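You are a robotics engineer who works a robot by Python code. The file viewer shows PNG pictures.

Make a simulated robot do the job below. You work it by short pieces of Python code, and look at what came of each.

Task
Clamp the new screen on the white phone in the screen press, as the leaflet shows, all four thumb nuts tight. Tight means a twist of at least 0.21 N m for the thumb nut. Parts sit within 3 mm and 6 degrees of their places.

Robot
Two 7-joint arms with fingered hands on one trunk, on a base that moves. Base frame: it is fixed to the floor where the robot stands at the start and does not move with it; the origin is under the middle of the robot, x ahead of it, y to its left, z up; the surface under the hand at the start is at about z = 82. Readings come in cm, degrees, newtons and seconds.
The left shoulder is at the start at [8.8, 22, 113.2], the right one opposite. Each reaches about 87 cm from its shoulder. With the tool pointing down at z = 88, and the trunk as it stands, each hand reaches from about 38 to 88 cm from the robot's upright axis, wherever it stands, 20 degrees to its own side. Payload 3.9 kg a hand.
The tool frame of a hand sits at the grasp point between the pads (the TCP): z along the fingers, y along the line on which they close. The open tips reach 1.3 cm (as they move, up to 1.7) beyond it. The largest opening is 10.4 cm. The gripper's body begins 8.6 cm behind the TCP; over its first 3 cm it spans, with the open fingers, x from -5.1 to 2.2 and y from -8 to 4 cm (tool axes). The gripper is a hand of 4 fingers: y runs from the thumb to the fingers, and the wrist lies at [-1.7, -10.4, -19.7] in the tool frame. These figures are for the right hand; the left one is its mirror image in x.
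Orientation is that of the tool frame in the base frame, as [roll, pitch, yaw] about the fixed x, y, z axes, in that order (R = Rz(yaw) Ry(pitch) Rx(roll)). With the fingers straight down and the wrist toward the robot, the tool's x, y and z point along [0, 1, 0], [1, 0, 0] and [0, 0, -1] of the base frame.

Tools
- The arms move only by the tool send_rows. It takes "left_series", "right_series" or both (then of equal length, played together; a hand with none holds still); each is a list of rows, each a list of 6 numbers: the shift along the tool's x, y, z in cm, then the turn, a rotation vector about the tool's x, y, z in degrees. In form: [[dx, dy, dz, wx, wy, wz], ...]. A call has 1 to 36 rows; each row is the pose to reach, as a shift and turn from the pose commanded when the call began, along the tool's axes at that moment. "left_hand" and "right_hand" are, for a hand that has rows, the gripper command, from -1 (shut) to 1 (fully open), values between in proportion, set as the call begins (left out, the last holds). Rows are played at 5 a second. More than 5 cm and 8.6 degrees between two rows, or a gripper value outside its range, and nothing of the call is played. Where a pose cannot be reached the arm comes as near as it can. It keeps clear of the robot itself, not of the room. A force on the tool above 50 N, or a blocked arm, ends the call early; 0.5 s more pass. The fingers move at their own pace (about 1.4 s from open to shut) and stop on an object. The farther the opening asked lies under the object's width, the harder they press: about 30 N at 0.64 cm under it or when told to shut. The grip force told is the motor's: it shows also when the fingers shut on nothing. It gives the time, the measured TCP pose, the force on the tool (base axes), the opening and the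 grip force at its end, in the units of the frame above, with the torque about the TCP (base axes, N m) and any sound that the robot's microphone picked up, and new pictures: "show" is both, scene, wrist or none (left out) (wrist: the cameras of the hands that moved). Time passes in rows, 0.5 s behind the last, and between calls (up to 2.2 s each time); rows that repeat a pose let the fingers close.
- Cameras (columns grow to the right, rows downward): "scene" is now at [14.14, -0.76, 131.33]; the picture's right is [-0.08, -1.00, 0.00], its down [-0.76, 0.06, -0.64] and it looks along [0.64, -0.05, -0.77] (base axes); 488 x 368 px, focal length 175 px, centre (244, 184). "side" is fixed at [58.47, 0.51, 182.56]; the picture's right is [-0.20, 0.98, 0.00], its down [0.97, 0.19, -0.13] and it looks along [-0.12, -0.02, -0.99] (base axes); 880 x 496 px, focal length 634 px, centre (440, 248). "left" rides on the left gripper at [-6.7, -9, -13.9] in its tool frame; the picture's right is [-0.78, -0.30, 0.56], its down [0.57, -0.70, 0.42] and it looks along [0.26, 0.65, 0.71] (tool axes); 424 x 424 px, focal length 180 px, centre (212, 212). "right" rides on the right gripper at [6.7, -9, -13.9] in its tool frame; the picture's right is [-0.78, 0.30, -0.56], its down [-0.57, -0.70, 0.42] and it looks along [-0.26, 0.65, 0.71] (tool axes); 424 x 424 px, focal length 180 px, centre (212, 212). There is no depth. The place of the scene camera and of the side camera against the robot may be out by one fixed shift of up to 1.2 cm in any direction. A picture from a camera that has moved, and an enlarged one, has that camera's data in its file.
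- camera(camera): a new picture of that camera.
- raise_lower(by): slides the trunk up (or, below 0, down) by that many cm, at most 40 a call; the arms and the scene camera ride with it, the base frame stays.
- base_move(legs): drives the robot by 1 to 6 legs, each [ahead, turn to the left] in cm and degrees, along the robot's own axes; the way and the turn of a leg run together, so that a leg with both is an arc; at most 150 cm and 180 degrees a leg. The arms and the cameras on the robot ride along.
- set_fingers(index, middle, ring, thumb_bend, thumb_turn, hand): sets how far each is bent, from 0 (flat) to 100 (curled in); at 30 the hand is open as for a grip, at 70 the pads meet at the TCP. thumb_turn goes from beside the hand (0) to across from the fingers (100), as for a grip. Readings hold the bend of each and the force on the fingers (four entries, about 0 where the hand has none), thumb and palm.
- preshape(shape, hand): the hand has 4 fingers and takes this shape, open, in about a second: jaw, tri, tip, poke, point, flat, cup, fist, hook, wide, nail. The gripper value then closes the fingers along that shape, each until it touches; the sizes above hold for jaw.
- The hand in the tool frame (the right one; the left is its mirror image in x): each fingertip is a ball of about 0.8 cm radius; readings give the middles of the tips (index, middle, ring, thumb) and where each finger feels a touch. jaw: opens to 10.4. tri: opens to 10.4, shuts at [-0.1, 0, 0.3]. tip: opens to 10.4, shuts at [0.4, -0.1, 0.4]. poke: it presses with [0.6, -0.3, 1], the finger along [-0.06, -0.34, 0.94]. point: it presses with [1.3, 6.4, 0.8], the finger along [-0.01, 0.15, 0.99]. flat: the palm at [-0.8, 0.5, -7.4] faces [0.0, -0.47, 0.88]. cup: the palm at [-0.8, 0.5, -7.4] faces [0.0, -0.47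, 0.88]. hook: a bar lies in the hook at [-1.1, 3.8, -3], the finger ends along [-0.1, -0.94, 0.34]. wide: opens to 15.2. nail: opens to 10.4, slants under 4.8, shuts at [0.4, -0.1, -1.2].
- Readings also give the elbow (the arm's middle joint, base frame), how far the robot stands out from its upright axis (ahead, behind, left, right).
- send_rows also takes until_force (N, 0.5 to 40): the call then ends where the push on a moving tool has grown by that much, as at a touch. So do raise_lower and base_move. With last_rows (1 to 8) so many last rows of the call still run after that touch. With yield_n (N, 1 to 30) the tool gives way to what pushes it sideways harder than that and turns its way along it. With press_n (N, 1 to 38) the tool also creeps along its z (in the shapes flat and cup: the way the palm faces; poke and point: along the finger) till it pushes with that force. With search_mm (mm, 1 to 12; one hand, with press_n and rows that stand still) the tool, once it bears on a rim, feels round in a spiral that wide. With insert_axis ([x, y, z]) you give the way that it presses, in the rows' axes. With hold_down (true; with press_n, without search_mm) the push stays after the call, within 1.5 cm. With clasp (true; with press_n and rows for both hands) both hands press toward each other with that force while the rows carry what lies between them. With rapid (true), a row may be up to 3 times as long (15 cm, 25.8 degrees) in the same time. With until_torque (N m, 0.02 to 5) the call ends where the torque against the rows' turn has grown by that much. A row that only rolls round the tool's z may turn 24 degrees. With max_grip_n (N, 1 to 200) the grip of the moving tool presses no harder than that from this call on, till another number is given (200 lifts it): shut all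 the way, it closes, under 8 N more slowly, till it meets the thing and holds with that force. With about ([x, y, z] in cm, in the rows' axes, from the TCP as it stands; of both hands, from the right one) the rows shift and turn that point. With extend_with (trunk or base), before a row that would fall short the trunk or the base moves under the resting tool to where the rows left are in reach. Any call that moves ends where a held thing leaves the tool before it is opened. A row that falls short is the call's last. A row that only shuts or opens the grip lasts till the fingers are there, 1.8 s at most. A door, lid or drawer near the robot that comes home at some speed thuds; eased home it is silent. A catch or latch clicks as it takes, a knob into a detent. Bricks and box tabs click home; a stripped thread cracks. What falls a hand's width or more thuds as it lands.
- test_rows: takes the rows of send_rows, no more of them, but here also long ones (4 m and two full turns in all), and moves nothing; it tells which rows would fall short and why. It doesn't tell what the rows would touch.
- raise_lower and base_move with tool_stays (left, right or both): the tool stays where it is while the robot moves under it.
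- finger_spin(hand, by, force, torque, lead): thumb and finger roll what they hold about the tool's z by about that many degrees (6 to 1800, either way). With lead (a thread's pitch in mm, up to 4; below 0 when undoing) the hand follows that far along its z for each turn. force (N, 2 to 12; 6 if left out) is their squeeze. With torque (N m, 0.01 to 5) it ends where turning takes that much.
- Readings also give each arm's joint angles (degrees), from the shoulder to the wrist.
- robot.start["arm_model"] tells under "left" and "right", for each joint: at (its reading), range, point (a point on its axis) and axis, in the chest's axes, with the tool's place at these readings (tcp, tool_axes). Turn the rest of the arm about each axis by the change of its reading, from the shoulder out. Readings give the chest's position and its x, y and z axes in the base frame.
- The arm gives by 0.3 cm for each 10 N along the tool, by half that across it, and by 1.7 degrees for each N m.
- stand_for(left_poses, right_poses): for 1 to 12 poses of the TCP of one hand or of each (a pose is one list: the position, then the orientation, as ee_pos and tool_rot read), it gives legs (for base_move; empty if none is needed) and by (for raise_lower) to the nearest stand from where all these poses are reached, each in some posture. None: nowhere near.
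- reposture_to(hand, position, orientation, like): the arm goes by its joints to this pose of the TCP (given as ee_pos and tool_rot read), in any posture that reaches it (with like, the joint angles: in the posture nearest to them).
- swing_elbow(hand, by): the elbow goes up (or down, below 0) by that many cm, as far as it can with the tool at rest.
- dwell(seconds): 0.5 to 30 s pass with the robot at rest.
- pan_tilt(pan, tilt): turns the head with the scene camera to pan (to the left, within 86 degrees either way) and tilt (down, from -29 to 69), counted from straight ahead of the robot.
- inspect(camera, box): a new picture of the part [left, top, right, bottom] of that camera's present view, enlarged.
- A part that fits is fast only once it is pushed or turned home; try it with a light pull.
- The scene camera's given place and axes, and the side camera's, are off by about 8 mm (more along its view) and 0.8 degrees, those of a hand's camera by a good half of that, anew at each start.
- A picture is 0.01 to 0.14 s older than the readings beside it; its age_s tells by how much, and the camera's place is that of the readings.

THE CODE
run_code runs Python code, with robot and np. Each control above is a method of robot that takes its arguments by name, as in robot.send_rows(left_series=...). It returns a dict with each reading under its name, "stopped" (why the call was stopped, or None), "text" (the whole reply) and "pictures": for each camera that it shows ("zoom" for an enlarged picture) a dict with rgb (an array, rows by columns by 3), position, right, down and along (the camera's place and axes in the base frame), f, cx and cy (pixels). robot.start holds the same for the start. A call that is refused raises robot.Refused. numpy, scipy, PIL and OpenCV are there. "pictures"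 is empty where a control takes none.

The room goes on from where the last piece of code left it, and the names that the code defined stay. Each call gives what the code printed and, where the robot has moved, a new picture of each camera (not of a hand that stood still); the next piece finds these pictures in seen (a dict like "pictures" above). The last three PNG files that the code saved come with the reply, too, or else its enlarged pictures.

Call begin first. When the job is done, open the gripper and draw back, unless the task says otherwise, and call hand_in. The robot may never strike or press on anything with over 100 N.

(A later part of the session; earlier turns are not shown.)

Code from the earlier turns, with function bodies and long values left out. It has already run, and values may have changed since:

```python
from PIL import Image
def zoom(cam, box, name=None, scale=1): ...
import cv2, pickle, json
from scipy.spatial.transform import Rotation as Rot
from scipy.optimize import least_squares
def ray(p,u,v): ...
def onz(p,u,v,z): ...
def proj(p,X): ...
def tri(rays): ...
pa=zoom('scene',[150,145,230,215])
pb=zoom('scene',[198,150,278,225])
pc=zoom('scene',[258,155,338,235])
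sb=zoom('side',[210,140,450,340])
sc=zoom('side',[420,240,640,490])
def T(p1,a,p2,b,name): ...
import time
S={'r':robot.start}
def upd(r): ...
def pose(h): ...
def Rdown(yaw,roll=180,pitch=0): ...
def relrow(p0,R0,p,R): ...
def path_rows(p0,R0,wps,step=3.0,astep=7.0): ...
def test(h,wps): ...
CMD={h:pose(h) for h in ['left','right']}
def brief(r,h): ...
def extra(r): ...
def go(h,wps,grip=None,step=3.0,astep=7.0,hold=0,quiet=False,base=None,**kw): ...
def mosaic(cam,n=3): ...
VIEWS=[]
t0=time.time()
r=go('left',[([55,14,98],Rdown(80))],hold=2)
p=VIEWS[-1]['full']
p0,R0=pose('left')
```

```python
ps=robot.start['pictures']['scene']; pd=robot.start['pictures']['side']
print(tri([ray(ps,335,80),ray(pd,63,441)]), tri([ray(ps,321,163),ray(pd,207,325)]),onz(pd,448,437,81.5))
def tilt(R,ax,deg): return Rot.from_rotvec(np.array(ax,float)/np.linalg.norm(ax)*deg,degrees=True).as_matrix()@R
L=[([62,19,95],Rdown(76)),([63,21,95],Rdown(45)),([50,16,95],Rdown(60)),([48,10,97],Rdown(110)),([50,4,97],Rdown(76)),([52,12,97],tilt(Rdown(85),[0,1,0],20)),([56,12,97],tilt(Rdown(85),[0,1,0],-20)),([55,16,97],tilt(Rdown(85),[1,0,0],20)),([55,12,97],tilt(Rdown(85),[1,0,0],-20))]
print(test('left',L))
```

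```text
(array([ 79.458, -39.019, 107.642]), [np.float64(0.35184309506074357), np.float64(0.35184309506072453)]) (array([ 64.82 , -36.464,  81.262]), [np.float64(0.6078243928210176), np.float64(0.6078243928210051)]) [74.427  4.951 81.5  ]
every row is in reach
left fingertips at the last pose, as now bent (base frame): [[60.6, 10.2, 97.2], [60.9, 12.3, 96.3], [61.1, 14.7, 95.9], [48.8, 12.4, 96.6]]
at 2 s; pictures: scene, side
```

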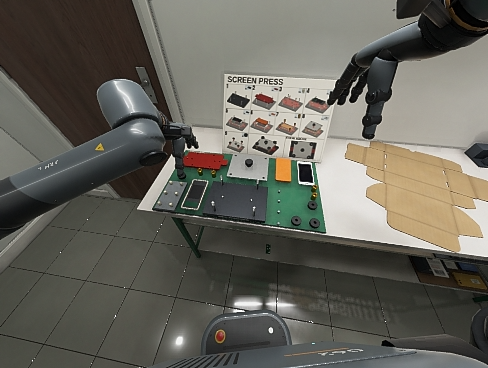

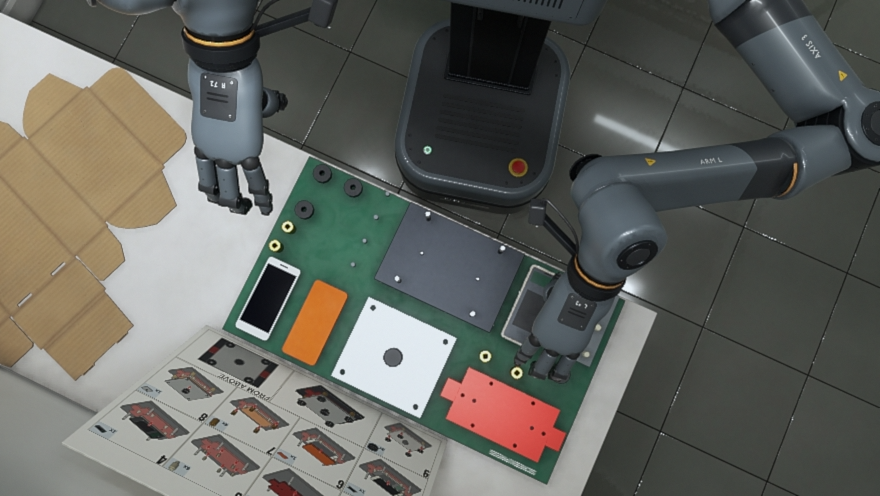

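```python
CMD['left']=(np.array([55,14,98.]),Rdown(80))
VIEWS[-1]['cmd']=CMD['left']
VIEWS[0]['cmd']=(np.array(robot.start['left_ee_pos']),Rot.from_euler('xyz',robot.start['left_tool_rot'],degrees=True).as_matrix())
VIEWS[1]['cmd']=pose('right')
def goc(h,p,R,**kw):
    r=go(h,[(p,R)],base=CMD[h],**kw)
    if r['stopped'] is None: CMD[h]=(np.array(p,float),R)
    else: CMD[h]=pose(h)
    return r
for p,R in L:
    r=goc('left',p,R,hold=3)
    if r['stopped']: break
    v=mosaic('left',4); v['cmd']=CMD['left']; VIEWS.append(v)
    p0,R0=pose('left'); q=v['full']
    print('   err',p0-np.array(p), Rot.from_matrix(R0@R.T).as_rotvec(degrees=True), 'cam',R0.T@(q['position']-p0), 'cam vs cmd', R.T@(q['position']-np.array(p)), r['chest position'])
```

```text
t=3.1 left pos [61.87 18.71 95.13] rot [-179.9    0.    76.1] F [ 0.4 -0.2  0.1] T [0.02 0.   0.01] open 10.37 gf 0.0 stop: None
   >> left joints allow a turn about the tool's z of: [150.0, -140.0]
   err [-0.13 -0.29  0.13] [0.024 0.097 0.1  ] cam [ -6.745  -9.089 -13.974] cam vs cmd [ -7.074  -9.109 -14.12 ] [-0.02, 0.05, 112.2]
t=4.7 left pos [63.05 20.86 95.11] rot [179.7   0.1  44.8] F [-0.7 -0.1  0.1] T [ 0.02  0.   -0.03] open 10.37 gf 0.0 stop: None
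   >> left joints allow a turn about the tool's z of: [100.0, -180.0]
   err [ 0.05 -0.14  0.11] [-0.283 -0.141 -0.2  ] cam [ -6.738  -8.906 -13.865] cam vs cmd [ -6.746  -8.867 -13.94 ] [0.03, 0.03, 111.79]
t=6.5 left pos [49.99 15.85 95.09] rot [179.9  -0.1  59.9] F [-1.8  0.5 -0.8] T [ 0.01 -0.01  0.  ] open 10.37 gf 0.0 stop: None
   >> left joints allow a turn about the tool's z of: [210.0, -120.0]
   err [-0.01 -0.15  0.09] [ 0.036 -0.137 -0.1  ] cam [ -6.713  -8.807 -14.027] cam vs cmd [ -6.857  -8.777 -14.09 ] [0.01, 0.02, 111.84]
t=8.8 left pos [48.07  9.89 97.22] rot [180.    0.2 109.9] F [ 0.4 -0.2 -0.6] T [ 0.   -0.02  0.  ] open 10.37 gf 0.1 stop: None
   >> left joints allow a turn about the tool's z of: [270.0, -110.0]
   err [ 0.07 -0.11  0.22] [-0.188 -0.068 -0.1  ] cam [ -6.734  -9.003 -13.967] cam vs cmd [ -6.796  -8.986 -14.21 ] [0.09, -0.06, 112.28]
t=10.5 left pos [50.14  3.96 96.94] rot [-179.9    0.2   76.2] F [-0.1  1.3 -0.2] T [-0.01  0.   -0.03] open 10.37 gf 0.1 stop: None
   >> left joints allow a turn about the tool's z of: [230.0, -100.0]
   err [ 0.14 -0.04 -0.06] [-0.17   0.145  0.2  ] cam [ -6.752  -8.953 -13.991] cam vs cmd [ -6.739  -8.76  -13.97 ] [0.06, -0.07, 112.28]
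t=12.0 left pos [51.99 12.03 97.16] rot [-160.1    2.    85.3] F [ 0.  -0.6 -0.2] T [0.02 0.01 0.04] open 10.37 gf 0.0 stop: None
   >> left joints allow a turn about the tool's z of: [140.0, -140.0]
   err [-0.01  0.03  0.16] [-0.293 -0.006  0.001] cam [ -6.831  -8.972 -13.887] cam vs cmd [ -6.725  -9.057 -14.062] [-0.04, -0.04, 112.34]
t=13.9 left pos [56.04 11.87 96.92] rot [160.   -1.6  85.2] F [0.3 0.1 0.5] T [-0.01 -0.03 -0.02] open 10.37 gf 0.0 stop: None
   >> left joints allow a turn about the tool's z of: [250.0, -90.0]
   err [ 0.04 -0.13 -0.08] [-0.114 -0.061 -0.102] cam [ -6.62   -8.961 -13.913] cam vs cmd [ -6.707  -8.964 -13.828] [-0.12, -0.06, 112.08]
t=15.6 left pos [55.01 15.75 97.02] rot [-178.4  -19.7   84.7] F [ 0.5  0.  -0.9] T [-0.01 -0.02 -0.03] open 10.37 gf 0.0 stop: None
   >> left joints allow a turn about the tool's z of: [220.0, -130.0]
   err [ 0.01 -0.25  0.02] [-0.239 -0.183 -0.054] cam [ -6.736  -8.751 -13.846] cam vs cmd [ -6.911  -8.771 -13.944] [-0.14, -0.03, 112.08]
t=17.5 left pos [55.12 12.09 97.03] rot [178.1  20.   84.7] F [-0.4 -0.1  0.2] T [ 0.01 -0.02 -0.01] open 10.37 gf 0.1 stop: None
   >> left joints allow a turn about the tool's z of: [220.0, -110.0]
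   err [0.12 0.09 0.03] [-0.086 -0.07   0.047] cam [ -6.951  -8.971 -13.908] cam vs cmd [ -6.85   -8.877 -13.963] [-0.02, 0.05, 112.41]
at 18 s; pictures: scene, left, side, 238_zoom.png, 239_zoom.png, 240_zoom.png
```

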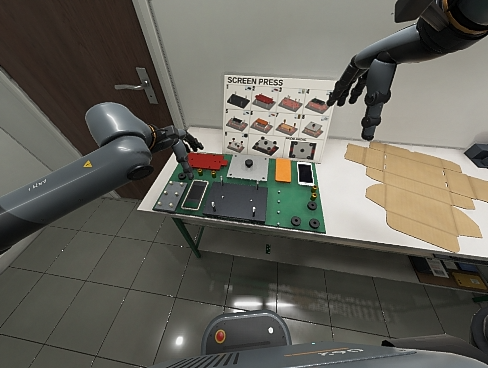

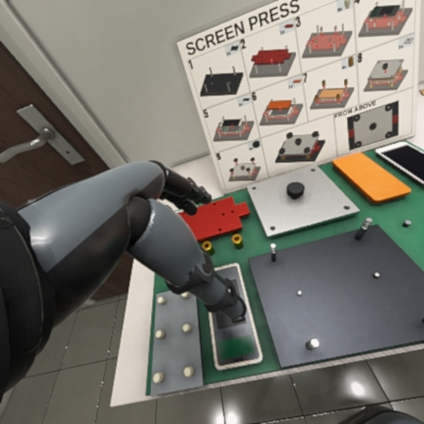

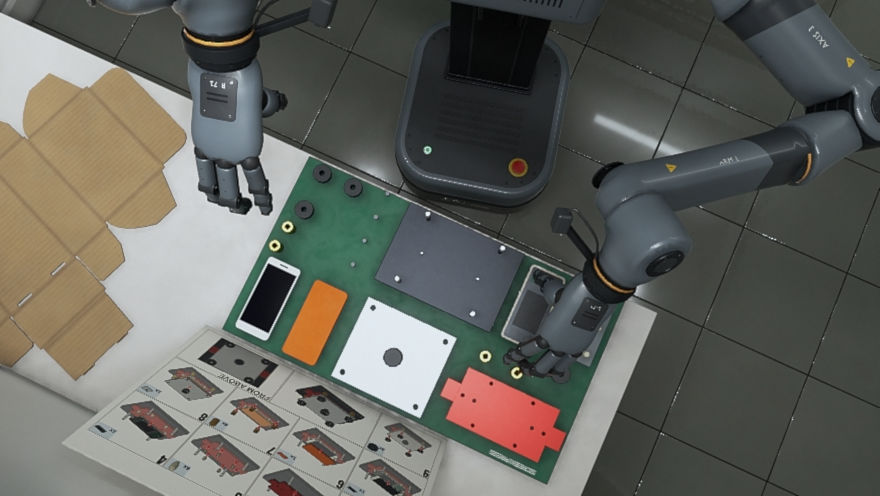

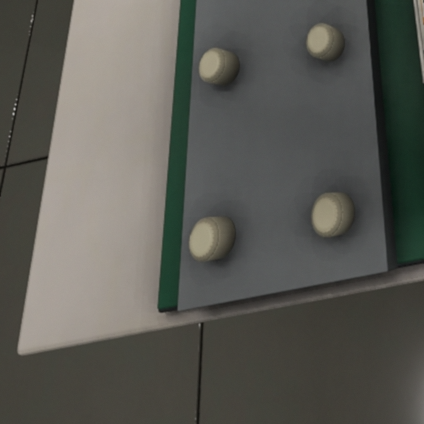

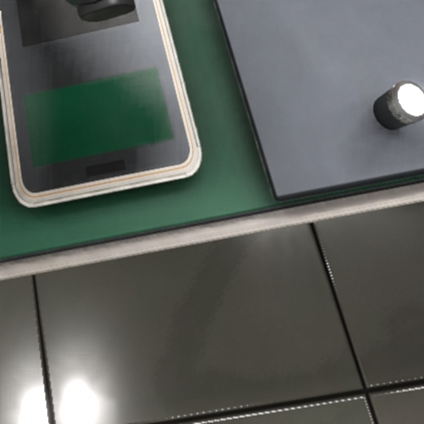

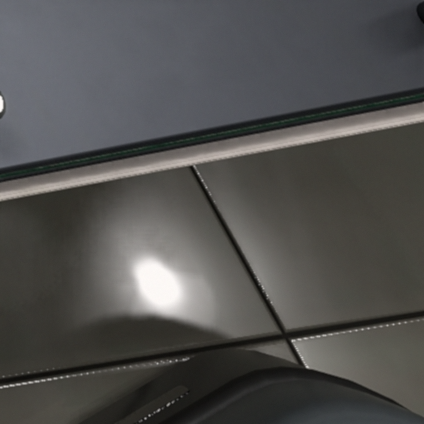

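```python
def tiny(): Image.new('RGB',(8,8)).save('t.png')
r=goc('left',[52,30,104],Rdown(85),hold=1)
Lr=[([46,-18,99],Rdown(90)),([42,-26,95],Rdown(76)),([50,-26,95],Rdown(110)),([50,-10,97],Rdown(76)),([54,-6,97],Rdown(100)),([44,-10,97],Rdown(60)),([46,-16,97],tilt(Rdown(85),[0,1,0],20)),([50,-16,97],tilt(Rdown(85),[0,1,0],-20)),([48,-12,97],tilt(Rdown(85),[1,0,0],20)),([48,-18,97],tilt(Rdown(85),[1,0,0],-20))]
print(test('right',Lr)); tiny()
```

```text
t=19.7 left pos [ 52.01  29.98 103.94] rot [180.    0.3  85. ] F [ 0.2 -0.4  0.1] T [ 0.02  0.03 -0.03] open 10.37 gf 0.1 stop: None
   >> left joints allow a turn about the tool's z of: [200.0, -130.0]
every row is in reach
right fingertips at the last pose, as now bent (base frame): [[54.0, -17.4, 96.4], [53.9, -19.6, 97.1], [53.6, -21.8, 98.3], [42.0, -17.5, 96.7]]
at 20 s; pictures: scene, left, side, t.png
```

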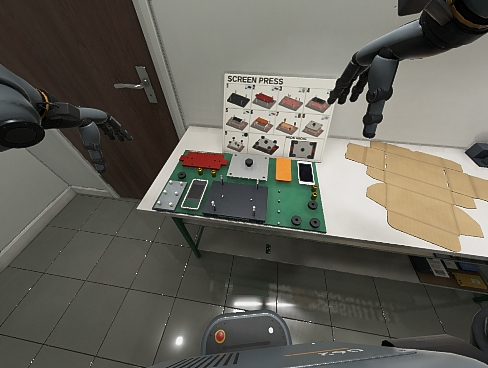

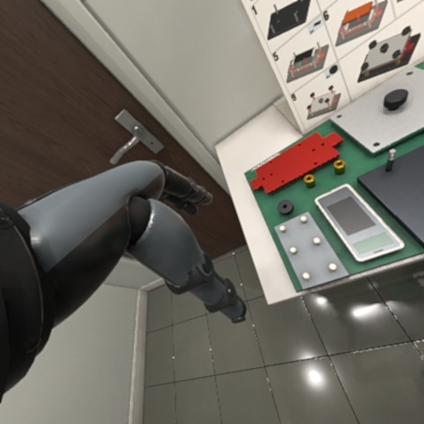

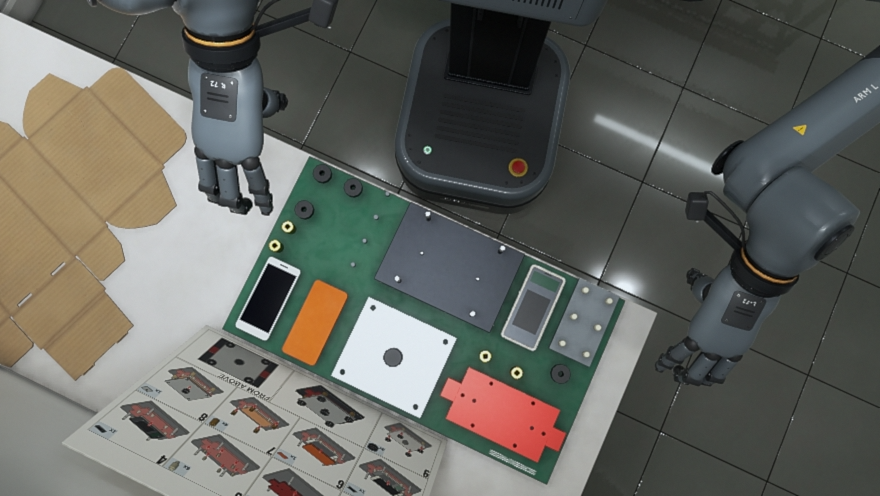

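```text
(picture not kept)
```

```python
def mosaic_box(cam,box,k):
    p=robot.camera(camera=cam)['pictures'][cam]
    H,W=p['rgb'].shape[:2]
    w,h=W//k,H//k
    tiles=[]
    for y in range(box[1],box[3],h):
        for x in range(box[0],box[2],w):
            x0=min(x,W-w);y0=min(y,H-h)
            tiles.append(robot.inspect(camera=cam,box=[x0,y0,x0+w,y0+h])['pictures']['zoom'])
    return dict(cam=cam,full=p,tiles=tiles,reading=dict(S['r']))
VSIDE=mosaic_box('side',[210,150,640,490],6)
VSCENE=mosaic_box('scene',[148,140,330,240],6)
print(len(VSIDE['tiles']),len(VSCENE['tiles']))
for p,R in Lr:
    r=goc('right',p,R,hold=3,quiet=True)
    if r['stopped']: print(r['text']); break
    v=mosaic('right',4); v['cmd']=CMD['right']; VIEWS.append(v)
    p0,R0=pose('right'); q=v['full']
    print('   err',p0-np.array(p), Rot.from_matrix(R0@R.T).as_rotvec(degrees=True), 'cam',R0.T@(q['position']-p0), r['chest position'])
tiny()
```

```text
15 6
   err [-0.22  0.14  0.04] [0. 0. 0.] cam [  6.72  -8.85 -13.94] [0.07, 0.01, 112.14]
   err [ 0.09  0.09 -0.09] [ 0.194 -0.049 -0.1  ] cam [  6.743  -8.94  -14.007] [0.05, -0.15, 112.2]
   err [-0.21  0.    0.02] [-0.   0.   0.1] cam [  6.706  -8.897 -13.99 ] [-0.03, -0.1, 112.18]
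   err [-0.28 -0.2   0.  ] [-0.024 -0.097 -0.   ] cam [  6.848  -8.928 -13.876] [0.02, -0.06, 112.18]
   err [ 0.02 -0.17  0.07] [-0.018  0.098  0.2  ] cam [  6.816  -8.826 -13.945] [0.0, 0.04, 112.34]
   err [-0.09  0.05 -0.23] [ 0.187  0.123 -0.1  ] cam [  6.579  -8.98  -13.957] [0.04, -0.03, 112.46]
   err [-0.07  0.01 -0.22] [ 0.081 -0.338 -0.091] cam [  6.679  -9.106 -13.946] [-0.08, -0.09, 111.97]
   err [ 0.03  0.07 -0.14] [-0.089  0.238  0.106] cam [  6.767  -8.908 -13.987] [-0.05, -0.09, 111.97]
   err [ 0.18  0.04 -0.1 ] [-0.022 -0.014 -0.087] cam [  6.7    -8.857 -13.905] [-0.07, -0.09, 111.97]
   err [-0.01  0.04 -0.07] [ 0.104 -0.183 -0.219] cam [  6.719  -8.85  -14.045] [-0.06, -0.1, 111.97]
at 38 s; pictures: scene, right, side, t.png
```

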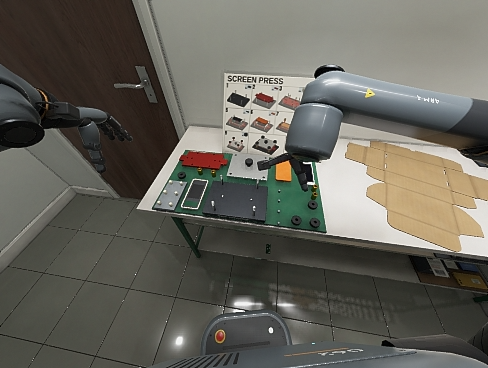

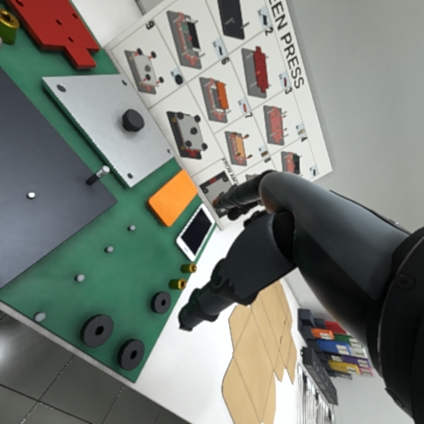

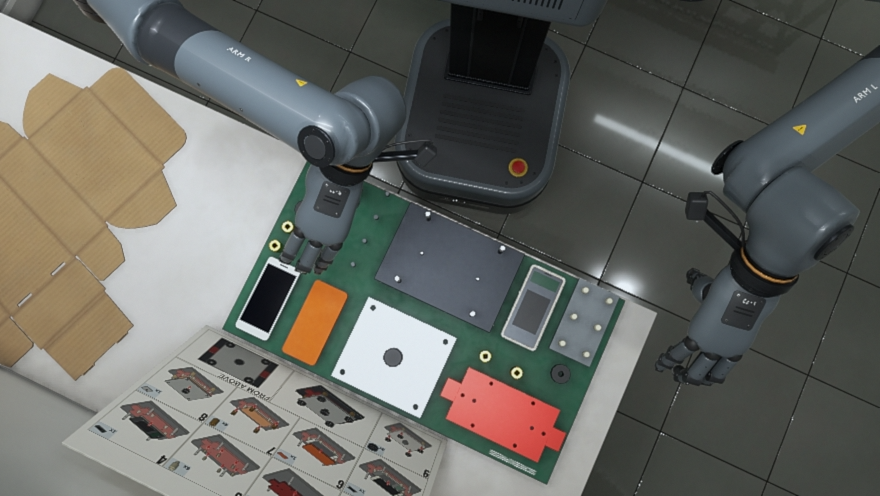

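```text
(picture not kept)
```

```python
r=goc('right',[44,-28,104],Rdown(90),hold=1,quiet=True)
def camRt(p):
    M=np.stack([p['right'],p['down'],p['along']],1).astype(float)
    U,_,Vt=np.linalg.svd(M); return U@Vt, np.array(p['position'],float)
def sample(v,xn,yn):
    out=np.zeros(xn.shape+(3,),np.float32); ok=np.zeros(xn.shape,bool)
    for t in [v['full']]+v['tiles']:
        H,W=t['rgb'].shape[:2]
        u=(t['cx']+t['f']*xn); w=(t['cy']+t['f']*yn)
        m=(u>=0)&(u<=W)&(w>=0)&(w<=H)
        if not m.any(): continue
        im=cv2.remap(t['rgb'],(u-0.5).astype(np.float32),(w-0.5).astype(np.float32),cv2.INTER_LINEAR,borderMode=cv2.BORDER_REPLICATE)
        out[m]=im[m]; ok|=m
    return out,ok
def nproj(Rt,X):
    Y=(np.asarray(X)-Rt[1])@Rt[0]
    z=np.where(Y[...,2]>1e-3,Y[...,2],1e-3)
    return Y[...,0]/z,Y[...,1]/z
KY=-13.9
def kaxes(): 
    a=np.radians(KY); return np.array([np.cos(a),np.sin(a),0]),np.array([-np.sin(a),np.cos(a),0])
def ortho(v,C,hw,hh=None,res=0.02,Rt=None,ax=None):
    # picture: up = kit forward, left = kit left
    if hh is None: hh=hw
    if Rt is None: Rt=v.get('Rt',camRt(v['full']))
    F,Lf=kaxes() if ax is None else ax
    a=np.arange(-round(hw/res),round(hw/res)+1)*res; b=np.arange(-round(hh/res),round(hh/res)+1)*res
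    A,B=np.meshgrid(a,b)
    X=np.array(C,float)-A[...,None]*Lf-B[...,None]*F
    im,ok=sample(v,*nproj(Rt,X))
    return im,ok
def save(im,name): Image.fromarray(np.clip(im,0,255).astype(np.uint8)).save(name)
im,ok=ortho(VSIDE,[56,-2.5,82.3],29,18.5,res=0.04)
save(im,'a.png'); print(im.shape)
```

```text
(925, 1451, 3)
at 40 s; pictures: scene, right, side, a.png
```

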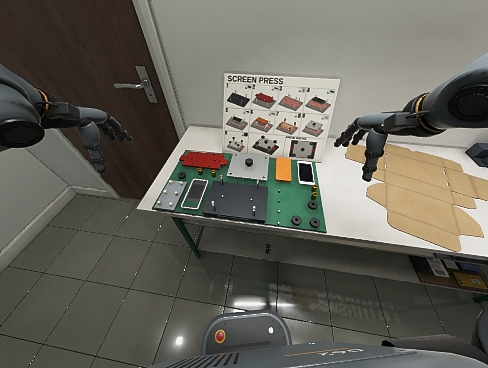

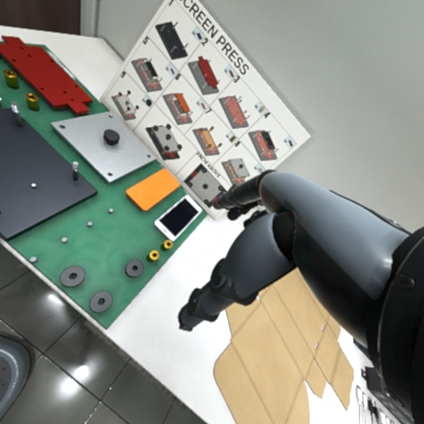

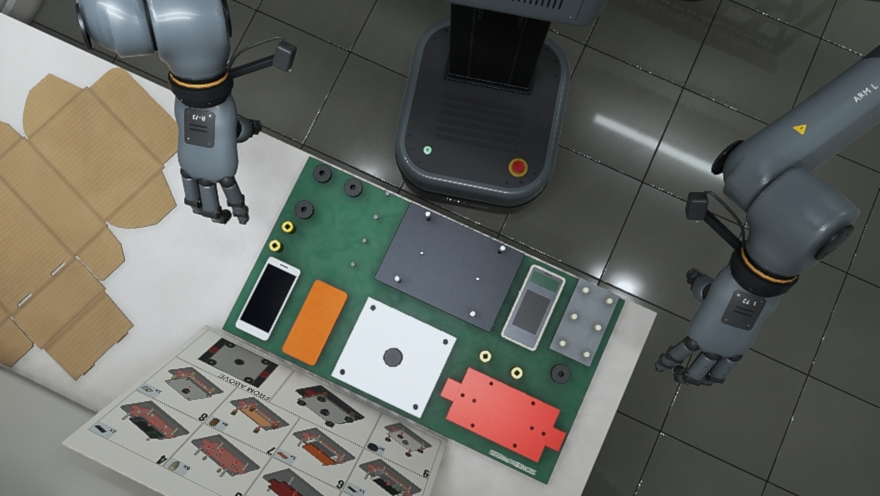

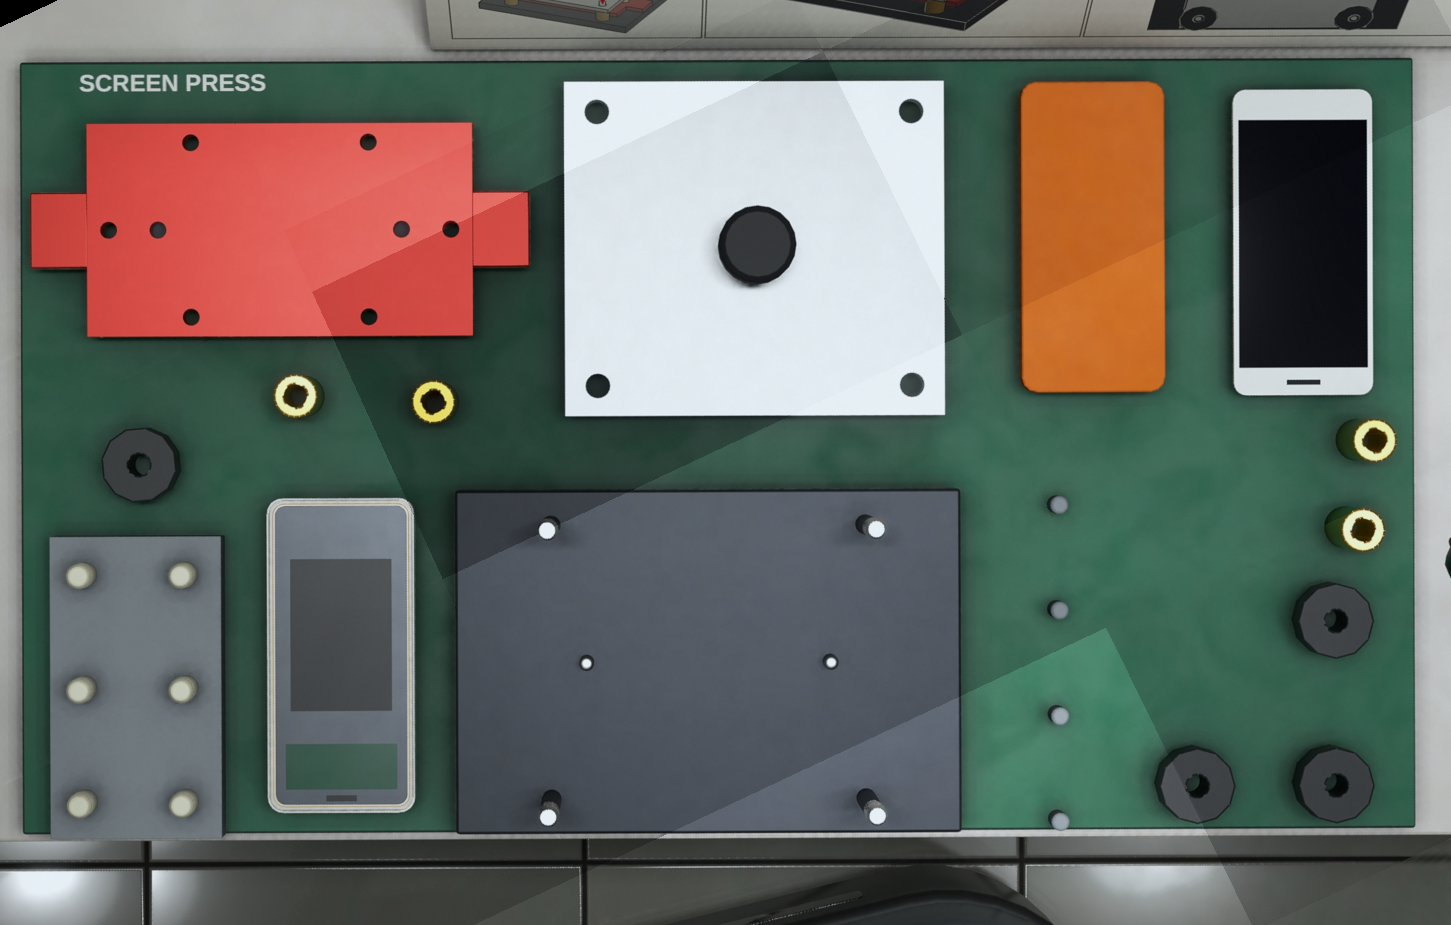

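```python
from scipy import ndimage as ndi
F_,L_=kaxes()
def opix(u,v,z):
    X=np.array([56,-2.5,82.3])-(u-725)*0.04*L_-(v-462)*0.04*F_
    o=np.array(VSIDE['full']['position']); d=X-o
    return o+d*(z-o[2])/d[2]
FE={}
def addf(pref,pts,z,r,sign):
    for i,(u,v) in enumerate(pts): FE[f'{pref}{i}']=dict(X=opix(u,v,z),r=r,sign=sign)
addf('rh',[(190.5,142.5),(368,142),(108.5,230),(158,230),(401.5,229),(451,229),(191,317),(369,316.5)],82.6,0.33,-1)
addf('th',[(596.5,111.5),(911,111),(598,385.5),(912,384.5)],82.7,0.48,-1)
addf('nut',[(139,465),(1336,621),(1336,784),(1197,784)],82.5,1.48,0)
addf('sp',[(295,396),(433,401),(1374,440),(1363,529)],83.6,0.8,1)
addf('pin',[(78,576),(181,575),(78,690),(181,690),(79,805),(182,804)],83.0,0.4,1)
addf('st',[(547,530),(876,529),(548,817),(877,816)],87.3,0.32,1)
addf('dw',[(586,663),(831,662)],83.3,0.2,1)
addf('pg',[(1058,505),(1059,610),(1060,716),(1060,821)],82.4,0.3,1)
def sheet(ims,ncol,name,labels=None):
    h,w=ims[0].shape[:2]; n=len(ims); nr=(n+ncol-1)//ncol
    out=np.zeros((nr*(h+2),ncol*(w+2),3),np.uint8)
    for i,im in enumerate(ims):
        im=np.ascontiguousarray(np.clip(im,0,255).astype(np.uint8))
        if labels is not None: cv2.putText(im,str(labels[i]),(2,11),cv2.FONT_HERSHEY_SIMPLEX,0.38,(0,255,255),1)
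        out[(i//ncol)*(h+2):(i//ncol)*(h+2)+h,(i%ncol)*(w+2):(i%ncol)*(w+2)+w]=im
    Image.fromarray(out).save(name)
names=['rh1','rh5','th2','th3','nut0','sp1','pin1','st0','st1','st2','dw0','dw1','pg1']
ims=[];lab=[]
for k in [2,3,5,7,12,15,17]:
    for n in names:
        im,ok=ortho(VIEWS[k],FE[n]['X'],2.0,res=0.04); ims.append(im); lab.append(f'{k}{n}')
sheet(ims,len(names),'a.png',lab)
```

```text
at 40 s; pictures: a.png
```

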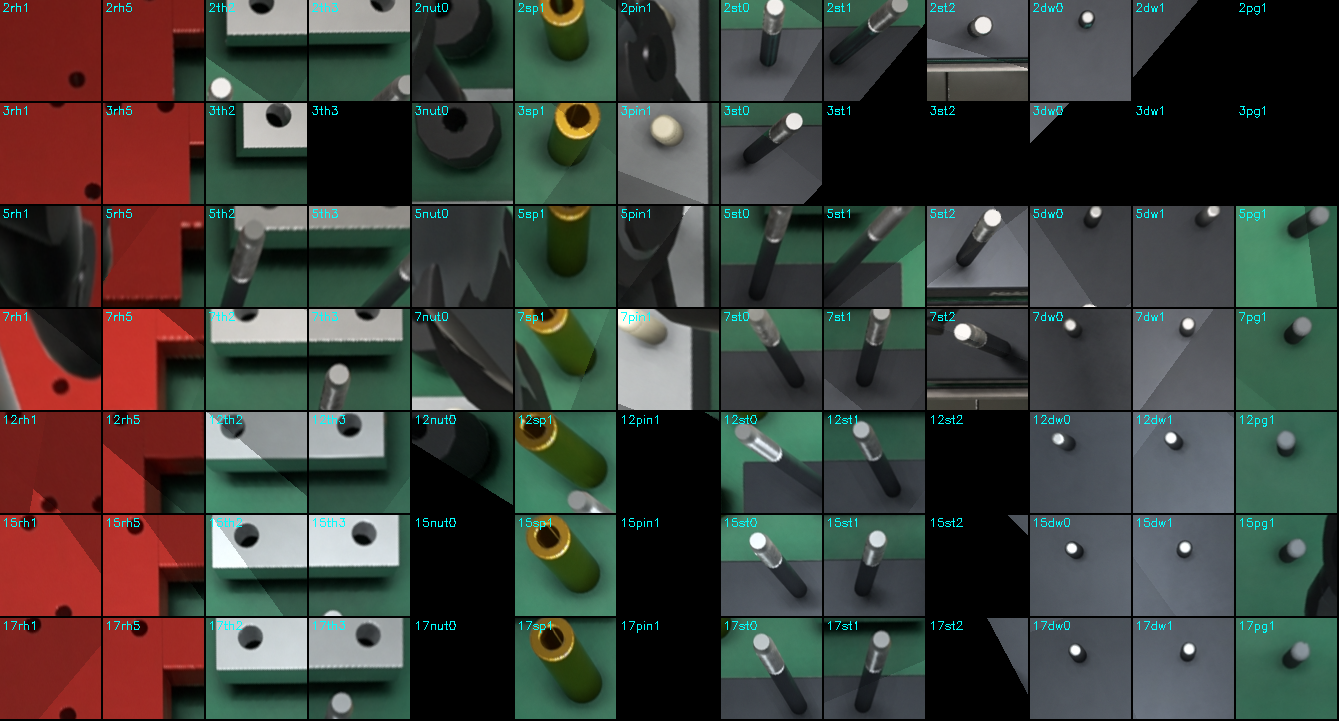

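```python
MOUNT={'left':(np.array([-6.7,-9,-13.9]),np.stack([[-0.7748,-0.2965,0.5584],[0.5736,-0.7012,0.4234],[0.2660,0.6484,0.7134]],1)),
       'right':(np.array([6.7,-9,-13.9]),np.stack([[-0.7748,0.2965,-0.5584],[-0.5736,-0.7012,0.4234],[-0.2660,0.6484,0.7134]],1))}
for h in MOUNT:
    U,_,Vt=np.linalg.svd(MOUNT[h][1]); MOUNT[h]=(MOUNT[h][0],U@Vt)
def rd_pose(rd,h): return np.array(rd[h+'_ee_pos'],float), Rot.from_euler('xyz',rd[h+'_tool_rot'],degrees=True).as_matrix()
for h in MOUNT:
    a=[];b=[]
    for v in VIEWS:
        if v['cam']==h:
            p0,R0=rd_pose(v['reading'],h); Rc,tc=camRt(v['full'])
            a.append(R0.T@(tc-p0)); b.append(Rot.from_matrix(MOUNT[h][1].T@R0.T@Rc).as_rotvec(degrees=True))
    print(h,np.mean(a,0),np.std(a,0),np.mean(b,0),np.std(b,0))
picks={2:dict(sp1=(566,8),st0=(775,6),st2=(982,26),dw0=(1087,17)),
3:dict(th2=(278,115),nut0=(457,122),sp1=(577,118),pin1=(664,128),st0=(793,121)),
5:dict(st2=(992,217),dw0=(1096,212),dw1=(1213,211),pg1=(1319,214)),
7:dict(st2=(961,331),dw0=(1070,325),dw1=(1188,324),pg1=(1302,325)),
12:dict(th2=(232,427),th3=(349,425),sp1=(535,425),st0=(743,431),st1=(861,430),dw0=(1058,439),dw1=(1170,438),pg1=(1286,439)),
15:dict(rh5=(136,526),th2=(247,534),th3=(365,533),sp1=(548,537),st0=(757,541),st1=(877,539),dw0=(1071,549),dw1=(1185,548),pg1=(1296,547)),
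17:dict(rh5=(138,628),th2=(250,637),th3=(368,635),sp1=(552,636),st0=(761,642),st1=(881,640),dw0=(1075,650),dw1=(1189,649),pg1=(1300,650))}
obs0=[]
for k,d in picks.items():
    for n,(u,w) in d.items():
        X=FE[n]['X']-(u%103-50)*0.04*L_-(w%103-50)*0.04*F_
        obs0.append((k,n,np.array(nproj(camRt(VIEWS[k]['full']),X))))
def corr(Rt,m):
    R,t=Rt; return R@Rot.from_rotvec(m[3:],degrees=True).as_matrix(), t+R@m[:3]
C0=np.array([56,-2.5,82.3])
def res(x):
    out=[]
    Rw=Rot.from_rotvec(x[3:6],degrees=True).as_matrix()
    for k,n,o in obs0:
        m=x[6:12] if VIEWS[k]['cam']=='left' else x[12:18]
        X=C0+Rw@(FE[n]['X']-C0)+x[:3]
        out+=list((np.array(nproj(corr(camRt(VIEWS[k]['full']),m),X))-o)/0.003)
    return np.r_[out,x[:6]/2,x[6:]/0.4]
s=least_squares(res,np.zeros(18)); print(s.x, np.std(s.fun))
Rw=Rot.from_rotvec(s.x[3:6],degrees=True).as_matrix()
for n in FE: FE[n]['X']=C0+Rw@(FE[n]['X']-C0)+s.x[:3]
MC={'left':s.x[6:12],'right':s.x[12:18]}
for v in VIEWS: v['Rt']=corr(camRt(v['full']),MC[v['cam']])
R,t=camRt(VSIDE['full']); VSIDE['Rt']=(Rw@R,C0+Rw@(t-C0)+s.x[:3])
ims=[];lab=[]
for k in [2,4,6,9,13,16,19]:
    for n in names:
        im,ok=ortho(VIEWS[k],FE[n]['X'],2.0,res=0.04); ims.append(im); lab.append(f'{k}{n}')
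sheet(ims,len(names),'a.png',lab)
```

```text
left [ -6.756  -8.931 -13.935] [0.08  0.087 0.055] [ 0.004  0.052 -0.042] [0.074 0.069 0.101]
right [  6.741  -8.92  -13.946] [0.079 0.076 0.062] [ 0.034 -0.046  0.041] [0.051 0.081 0.067]
[ 0.346  0.011  1.292  0.02   0.667 -0.191 -0.185  0.761  0.01   0.51   0.602 -0.07   0.165 -0.483 -0.03  -0.856 -0.465 -0.186] 1.1738044758169548
at 40 s; pictures: a.png
```

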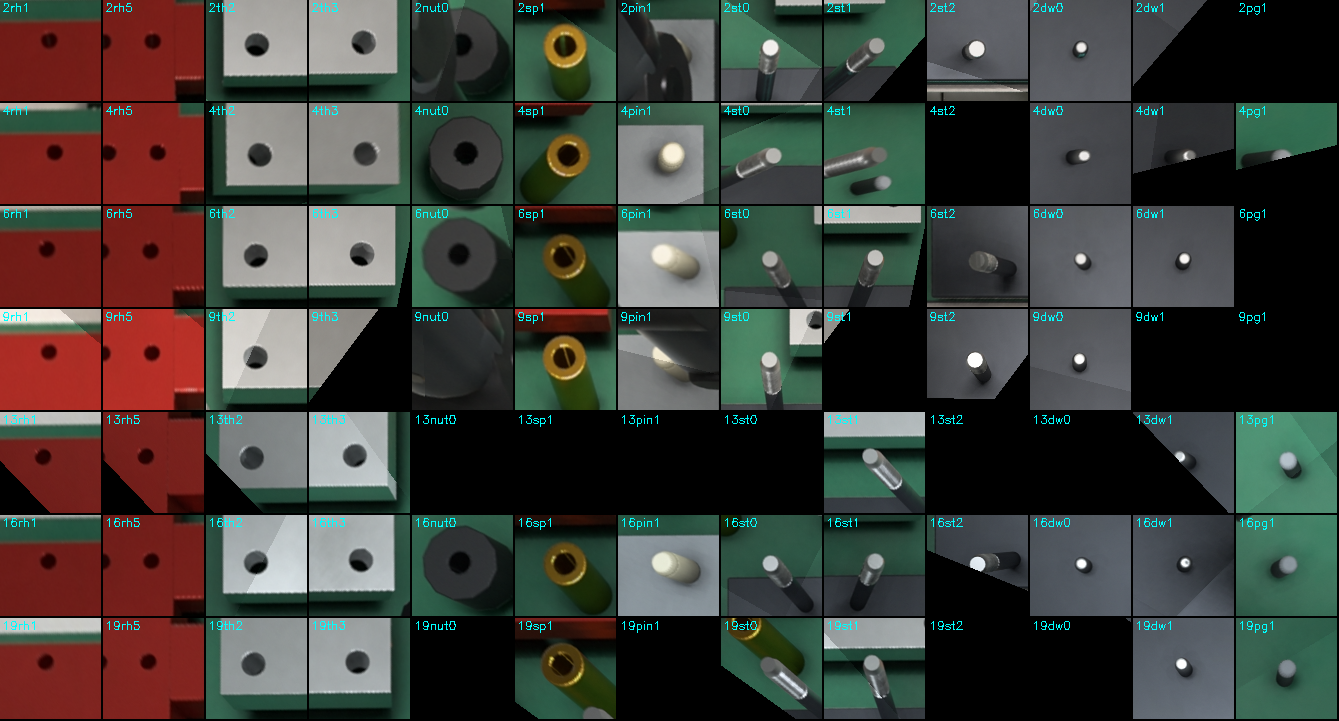

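```python
def prep(v):
    if v.get('prepped'): return v
    f=v['full']; new=[]
    for t in v['tiles']:
        H,W=t['rgb'].shape[:2]
        uu,ww=np.meshgrid(np.arange(4,W,8)+0.0,np.arange(4,H,8)+0.0)
        a=cv2.blur(t['rgb'].astype(np.float32),(9,9))[4::8,4::8]
        u=f['cx']+f['f']*(uu+0.5-t['cx'])/t['f']-0.5; w=f['cy']+f['f']*(ww+0.5-t['cy'])/t['f']-0.5
        b=cv2.remap(f['rgb'].astype(np.float32),u.astype(np.float32),w.astype(np.float32),cv2.INTER_LINEAR,borderMode=cv2.BORDER_REPLICATE)
        g=[]
        for c in range(3):
            m=(a[...,c]>15)&(a[...,c]<235)&(b[...,c]<235)
            g.append(np.median(b[...,c][m]/a[...,c][m]) if m.sum()>30 else 1.0)
        t=dict(t); t['rgb']=np.clip(t['rgb']*np.array(g,np.float32),0,255).astype(np.uint8); new.append(t)
    v['tiles']=new; v['prepped']=True; return v
for v in VIEWS+[VSIDE,VSCENE]: prep(v)
ANG=np.linspace(0,2*np.pi,48,endpoint=False)
def findcirc(v,X,r,sign,srch=0.5,Rt=None,ax=None,res=0.015):
    hw=r+srch+0.2
    im,ok=ortho(v,X,hw,res=res,Rt=Rt,ax=ax)
    n=im.shape[0]//2
    Lg=np.log(cv2.GaussianBlur(im,(0,0),1.0)+12)
    k=int(srch/res); d=0.05/res; rp=r/res
    sc=np.zeros((2*k+1,2*k+1),np.float32)
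    gx,gy=np.meshgrid(np.arange(n-k,n+k+1,dtype=np.float32),np.arange(n-k,n+k+1,dtype=np.float32))
    def df(a,b):
        if sign==0: return np.sqrt(((a-b)**2).mean(-1))
        return np.sign((a-b).mean(-1))*sign*np.sqrt(((a-b)**2).mean(-1))
    for a in ANG[::2]:
        c,s_=np.cos(a),np.sin(a)
        i_=cv2.remap(Lg,gx+np.float32((rp-d)*c),gy+np.float32((rp-d)*s_),cv2.INTER_LINEAR)
        o_=cv2.remap(Lg,gx+np.float32((rp+d)*c),gy+np.float32((rp+d)*s_),cv2.INTER_LINEAR)
        sc+=np.tanh(df(i_,o_)/0.25)
    sc/=24
    j,i=np.unravel_index(sc.argmax(),sc.shape); cx,cy=n-k+i,n-k+j; best=sc.max()
    rr=rp; Lin=cv2.GaussianBlur(im,(0,0),1.0)
    for it in range(2):
        t=np.arange(-7,7.01,0.5)
        xs=(cx+np.outer(np.cos(ANG),rr+t)).astype(np.float32); ys=(cy+np.outer(np.sin(ANG),rr+t)).astype(np.float32)
        P=cv2.remap(Lin,xs,ys,cv2.INTER_LINEAR)
        G=df(P[:,:-2],P[:,2:]); tt=t[1:-1]
        Gw=G*np.exp(-(tt/6)**2)
        jj=Gw.argmax(1); e=[];wt=[]
        for q in range(len(ANG)):
            lo=max(0,jj[q]-4);hi=min(len(tt),jj[q]+5); g=np.maximum(G[q,lo:hi]-0.5*G[q,jj[q]],0)+1e-9
            e.append((g*tt[lo:hi]).sum()/g.sum()); wt.append(max(G[q,jj[q]],0))
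        e=np.array(e); wt=np.minimum(np.array(wt)/ (np.median(wt)+1e-6),1)+1e-6
        A=np.stack([np.cos(ANG),np.sin(ANG),np.ones_like(ANG)],1); w=wt.copy()
        for _ in range(6):
            x=np.linalg.lstsq(A*np.sqrt(w)[:,None],e*np.sqrt(w),rcond=None)[0]
            rs=e-A@x; w=wt/(1+(rs/0.8)**2)
        cx+=x[0];cy+=x[1];rr+=x[2]
    F,Lf=kaxes() if ax is None else ax
    Xo=np.array(X)-(cx-n)*res*Lf-(cy-n)*res*F
    m=int(rr+3); y0,x0=int(cy),int(cx)
    allok=ok[max(0,y0-m):y0+m,max(0,x0-m):x0+m].all()
    return dict(X=Xo,r=rr*res,score=best if allok else 0,inl=float((np.abs(rs)<1.3).mean()),im=im,c=(cx,cy,rr))
VS=VIEWS+[VSIDE]
def detect_all(srch):
    OB=[]
    for k,v in enumerate(VS):
        for n,f in FE.items():
            xn,yn=nproj(v['Rt'],f['X'])
            if abs(xn)>1.2 or abs(yn)>1.2: continue
            d=f['X']-v['Rt'][1]
            if -d[2]/np.linalg.norm(d)<0.42: continue
            o=findcirc(v,f['X'],f['r'],f['sign'],srch)
            if o['score']>0.5 and o['inl']>0.6 and abs(o['r']-f['r'])<0.07: OB.append((k,n,np.array(nproj(v['Rt'],o['X'])),o['r'],o['score']))
    return OB
t0=time.time(); OB=detect_all(0.6); print(len(OB),time.time()-t0)
for n in FE:
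    rr=[o[3] for o in OB if o[1]==n]; print(n,len(rr),np.round(np.median(rr),3) if rr else None,end='; ')
print([sum(o[0]==k for o in OB) for k in range(len(VS))])
```

```text
489 13.409889936447144
rh0 16 0.312; rh1 21 0.312; rh2 14 0.312; rh3 15 0.314; rh4 21 0.309; rh5 23 0.312; rh6 15 0.313; rh7 19 0.313; th0 23 0.465; th1 22 0.467; th2 23 0.467; th3 19 0.468; nut0 11 1.472; nut1 6 1.476; nut2 8 1.465; nut3 7 1.458; sp0 7 0.844; sp1 12 0.838; sp2 3 0.828; sp3 5 0.819; pin0 7 0.398; pin1 11 0.399; pin2 10 0.396; pin3 8 0.392; pin4 11 0.398; pin5 9 0.395; st0 19 0.308; st1 19 0.31; st2 9 0.313; st3 10 0.317; dw0 19 0.204; dw1 16 0.209; pg0 15 0.34; pg1 13 0.344; pg2 13 0.342; pg3 10 0.346; [22, 26, 22, 20, 25, 17, 19, 20, 16, 20, 21, 22, 23, 15, 25, 25, 23, 17, 19, 17, 23, 16, 36]
at 40 s; pictures: none, as the robot has not moved
```

```python
from scipy.sparse import lil_matrix
FN=list(FE); 
MT={'left':np.array([-6.75,-8.925,-13.94]),'right':np.array([6.75,-8.925,-13.94])}
def cam_from_tool(h,p,R): return R@MOUNT[h][1], p+R@MT[h]
def dpose(A,B): # B relative to A in A's axes
    return np.r_[A[0].T@(B[1]-A[1]),Rot.from_matrix(A[0].T@B[0]).as_rotvec(degrees=True)]
def BA(OB,sp=0.07,sa=0.09):
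    nv=len(VS); nf=len(FN)
    X0=np.array([FE[n]['X'] for n in FN]); Rt0=[v['Rt'] for v in VS]
    ks=np.array([o[0] for o in OB]); fs=np.array([FN.index(o[1]) for o in OB]); uv=np.array([o[2] for o in OB])
    dist=np.array([np.linalg.norm(X0[f]-Rt0[k][1]) for k,f in zip(ks,fs)])
    sig=np.where(ks==nv-1,0.00012,0.0004)*np.array([2.0 if o[1][:2] in('sp','nu','pi') else 1 for o in OB])
    given=[camRt(v['full']) for v in VS]
    def unpack(x): return x[:nf*3].reshape(-1,3)+X0,[corr(Rt0[k],x[nf*3+6*k:nf*3+6*k+6]) for k in range(nv)],{'left':x[-12:-6],'right':x[-6:]}
    def res(x):
        X,Rts,mc=unpack(x)
        Rs=np.array([a[0] for a in Rts]);ts=np.array([a[1] for a in Rts])
        Y=np.einsum('ni,nij->nj',X[fs]-ts[ks],Rs[ks])
        e=((Y[:,:2]/Y[:,2:]-uv)/sig[:,None])
        e=e*(np.sqrt(2*(np.sqrt(1+(e**2).sum(1))-1)+1e-12)/np.sqrt((e**2).sum(1)+1e-12))[:,None]
        pr=[]
        for k,v in enumerate(VS):
            if v['cam']=='side': pr.append(dpose(given[k],Rts[k])/np.array([1.5]*3+[1]*3))
            else:
                d1=dpose(corr(given[k],mc[v['cam']]),Rts[k]); d2=dpose(corr(cam_from_tool(v['cam'],*rd_pose(v['reading'],v['cam'])),mc[v['cam']]),Rts[k])
                pr.append((d1+d2)/2/np.array([sp]*3+[sa]*3))
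        return np.r_[e.ravel(),np.concatenate(pr),x[-12:]/0.6]
    x0=np.r_[np.zeros(nf*3+6*nv),MC['left'],MC['right']]
    s=least_squares(res,x0,method='lm',max_nfev=8000)
    X,Rts,mc=unpack(s.x)
    for i,n in enumerate(FN): FE[n]['X']=X[i]
    for k,v in enumerate(VS): v['Rt']=Rts[k]
    MC.update(mc)
    e=np.array([np.array(nproj(VS[k]['Rt'],FE[n]['X']))-o for k,n,o,_,_ in OB])
    print('median err cm',np.median(np.linalg.norm(e,axis=1)*dist),'90%',np.percentile(np.linalg.norm(e,axis=1)*dist,90))
    cov=np.linalg.inv(s.jac.T@s.jac); sd=np.sqrt(np.diag(cov))
    print('mount',MC,'sd',sd[-12:], 'pt sd',sd[:3])
    return np.linalg.norm(e,axis=1)*dist
t0=time.time(); e=BA(OB); print(time.time()-t0)
OB=detect_all(0.12); e=BA(OB); OB=[o for o,x in zip(OB,e) if x<0.06]; e=BA(OB); print(len(OB))
for h in ['left','right']:
    D=[[dpose(corr(c,MC[h]),v['Rt']) for c in (camRt(v['full']),cam_from_tool(h,*rd_pose(v['reading'],h)),cam_from_tool(h,*v['cmd']))] for v in VIEWS if v['cam']==h]
    print(h,'std vs given cam / ee reading / cmd\n',np.std(D,0),'\nmean',np.mean(D,0))
for n in FN: print(n,FE[n]['X'])
```

```text
median err cm 0.00408595618865849 90% 0.01489061103455927
mount {'left': array([ 0.003,  0.517, -0.09 ,  0.423,  0.061, -0.01 ]), 'right': array([ 0.108, -0.308, -0.147, -0.229, -0.201,  0.107])} sd [0.064 0.062 0.071 0.071 0.066 0.072 0.067 0.066 0.072 0.07  0.068 0.072] pt sd [0.07  0.068 0.088]
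34.53767108917236
median err cm 0.004074554814409585 90% 0.014918362031823135
mount {'left': array([ 0.003,  0.518, -0.095,  0.422,  0.059, -0.011]), 'right': array([ 0.111, -0.305, -0.149, -0.228, -0.204,  0.107])} sd [0.064 0.062 0.071 0.071 0.066 0.072 0.067 0.066 0.072 0.07  0.068 0.072] pt sd [0.07  0.068 0.088]
median err cm 0.003967552784970522 90% 0.015240584158524265
mount {'left': array([ 0.005,  0.522, -0.094,  0.426,  0.056, -0.015]), 'right': array([ 0.106, -0.304, -0.149, -0.223, -0.2  ,  0.106])} sd [0.064 0.062 0.071 0.071 0.066 0.072 0.067 0.066 0.072 0.07  0.068 0.072] pt sd [0.07  0.068 0.088]
486
left std vs given cam / ee reading / cmd
 [[0.055 0.059 0.06  0.055 0.063 0.051]
 [0.064 0.058 0.043 0.041 0.042 0.09 ]
 [0.085 0.098 0.094 0.134 0.093 0.084]] 
mean [[-0.005 -0.001  0.001 -0.001 -0.026  0.021]
 [ 0.005  0.002 -0.001  0.003  0.026 -0.021]
 [-0.015 -0.088 -0.046  0.082  0.079 -0.112]]
right std vs given cam / ee reading / cmd
 [[0.047 0.072 0.039 0.045 0.038 0.041]
 [0.058 0.039 0.047 0.048 0.048 0.075]
 [0.088 0.099 0.108 0.095 0.093 0.158]] 
mean [[-0.006  0.    -0.001 -0.017  0.023 -0.02 ]
 [ 0.006 -0.001  0.001  0.016 -0.024  0.021]
 [-0.038  0.061  0.013  0.022 -0.045  0.06 ]]
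rh0 [73.681 14.981 84.429]
rh1 [72.032  8.181 84.44 ]
rh2 [71.105 18.94  84.42 ]
rh3 [70.648 17.055 84.423]
rh4 [68.387  7.729 84.437]
rh5 [67.926  5.843 84.444]
rh6 [67.003 16.604 84.42 ]
rh7 [65.349  9.801 84.436]
th0 [71.034 -0.846 84.448]
th1 [ 68.113 -12.89   84.463]
th2 [60.54   1.696 84.449]
th3 [ 57.622 -10.348  84.467]
nut0 [61.86  20.005 84.415]
nut1 [ 44.565 -24.374  84.516]
nut2 [ 38.254 -22.823  84.558]
nut3 [ 39.549 -17.495  84.564]
sp0 [62.971 13.246 85.336]
sp1 [61.46   8.079 85.334]
sp2 [ 51.182 -27.299  85.403]
sp3 [ 47.891 -26.028  85.35 ]
pin0 [58.146 23.217 85.114]
pin1 [57.21  19.339 85.106]
pin2 [53.784 24.304 85.089]
pin3 [52.839 20.395 85.121]
pin4 [49.411 25.355 85.096]
pin5 [48.465 21.446 85.124]
st0 [55.645  4.821 88.979]
st1 [52.726 -7.222 89.   ]
st2 [45.153  7.364 88.979]
st3 [42.236 -4.681 88.981]
dw0 [50.071  4.726 85.046]
dw1 [47.812 -4.597 85.065]
pg0 [ 51.569 -14.969  83.773]
pg1 [ 47.49  -13.981  83.759]
pg2 [ 43.411 -12.995  83.749]
pg3 [ 39.331 -12.007  83.745]
at 40 s; pictures: none, as the robot has not moved
```

```python
# level the model with groups of features that share a height
groups=[[f'rh{i}' for i in range(8)],[f'th{i}' for i in range(4)],[f'st{i}' for i in range(4)],[f'pg{i}' for i in range(4)],['dw0','dw1']]
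A=[];b=[]
for g in groups:
    P=np.array([FE[n]['X'] for n in g]); P=P-P.mean(0); A+=list(P[:,:2]); b+=list(P[:,2])
sl=np.linalg.lstsq(np.array(A),np.array(b),rcond=None)[0]; print('slope',sl*1000)
nrm=np.array([-sl[0],-sl[1],1]); Rl=Rot.align_vectors([[0,0,1]],[nrm/np.linalg.norm(nrm)])[0].as_matrix()
Cc=np.array([52,0,97.])
for n in FE: FE[n]['X']=Cc+Rl@(FE[n]['X']-Cc)
for v in VS: v['Rt']=(Rl@v['Rt'][0],Cc+Rl@(v['Rt'][1]-Cc))
for h in ['left','right']:
    D=[(dpose(camRt(v['full']),v['Rt'])+dpose(cam_from_tool(h,*rd_pose(v['reading'],h)),v['Rt']))/2 for v in VIEWS if v['cam']==h]
    MC[h]=np.mean(D,0); print(h,MC[h],np.std(D,0))
st=np.array([FE[f'st{i}']['X'] for i in range(4)])
O=np.r_[st.mean(0)[:2],0]
d=st[0]-st[1]+st[2]-st[3]; d2=st[0]-st[2]+st[1]-st[3]
KY=(np.degrees(np.arctan2(-d[0],d[1]))+np.degrees(np.arctan2(d2[1],d2[0])))/2; print(O,KY)
F_,L_=kaxes(); Z_=np.array([0,0,1.])
RK=np.stack([F_,L_,Z_],1)
def K(a,b=None,z=None):
    return O+np.asarray(a if b is None else [a,b,z],float)@RK.T
def toK(X): return (np.asarray(X)-O)@RK
for n in FN: print(n,toK(FE[n]['X']),end='; ')
pickle.dump((FE,MC,O,KY),open('cal.pkl','wb'))
ims=[]
for k,z in [(5,84.0),(7,84.0),(3,84.0)]:
    ims.append(ortho(VIEWS[k],K(0,15,z),9,9,res=0.04)[0])
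sheet(ims,3,'a.png')
```

```text
slope [ 0.495 -1.568]
left [ 0.008  0.496 -0.106  0.371  0.025  0.047] [0.049 0.051 0.035 0.036 0.039 0.052]
right [ 0.123 -0.294 -0.131 -0.225 -0.279  0.152] [0.032 0.048 0.034 0.031 0.014 0.055]
[48.936  0.083  0.   ] -13.619852057723529
rh0 [20.53  20.323 84.442]; rh1 [20.529 13.326 84.443]; rh2 [17.094 23.565 84.441]; rh3 [17.094 21.625 84.44 ]; rh4 [17.092 12.029 84.441]; rh5 [17.089 10.088 84.445]; rh6 [13.658 20.328 84.439]; rh7 [13.653 13.327 84.445]; th0 [21.685  4.318 84.437]; th1 [21.682 -8.075 84.435]; th2 [10.887  4.317 84.447]; th3 [10.888 -8.075 84.448]; nut0 [ 7.859 22.423 84.442]; nut1 [  1.5   -24.782  84.481]; nut2 [ -4.998 -24.76   84.529]; nut3 [ -4.994 -19.277  84.543]; sp0 [10.531 16.114 85.351]; sp1 [10.279 10.737 85.342]; sp2 [  8.621 -26.067  85.361]; sp3 [  5.123 -25.606  85.311]; pin0 [ 3.494 24.669 85.147]; pin1 [ 3.497 20.679 85.133]; pin2 [-1.002 24.698 85.126]; pin3 [-1.    20.676 85.152]; pin4 [-5.499 24.69  85.137]; pin5 [-5.498 20.668 85.159]; st0 [ 5.398  6.196 88.984]; st1 [ 5.397 -6.196 88.989]; st2 [-5.398  6.197 88.994]; st3 [-5.397 -6.197 88.979]; dw0 [-0.     4.796 85.055]; dw1 [ 0.    -4.797 85.06 ]; pg0 [  6.092 -13.991  83.75 ]; pg1 [  1.895 -13.991  83.739]; pg2 [ -2.302 -13.993  83.733]; pg3 [ -6.499 -13.993  83.733];
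at 40 s; pictures: a.png
```

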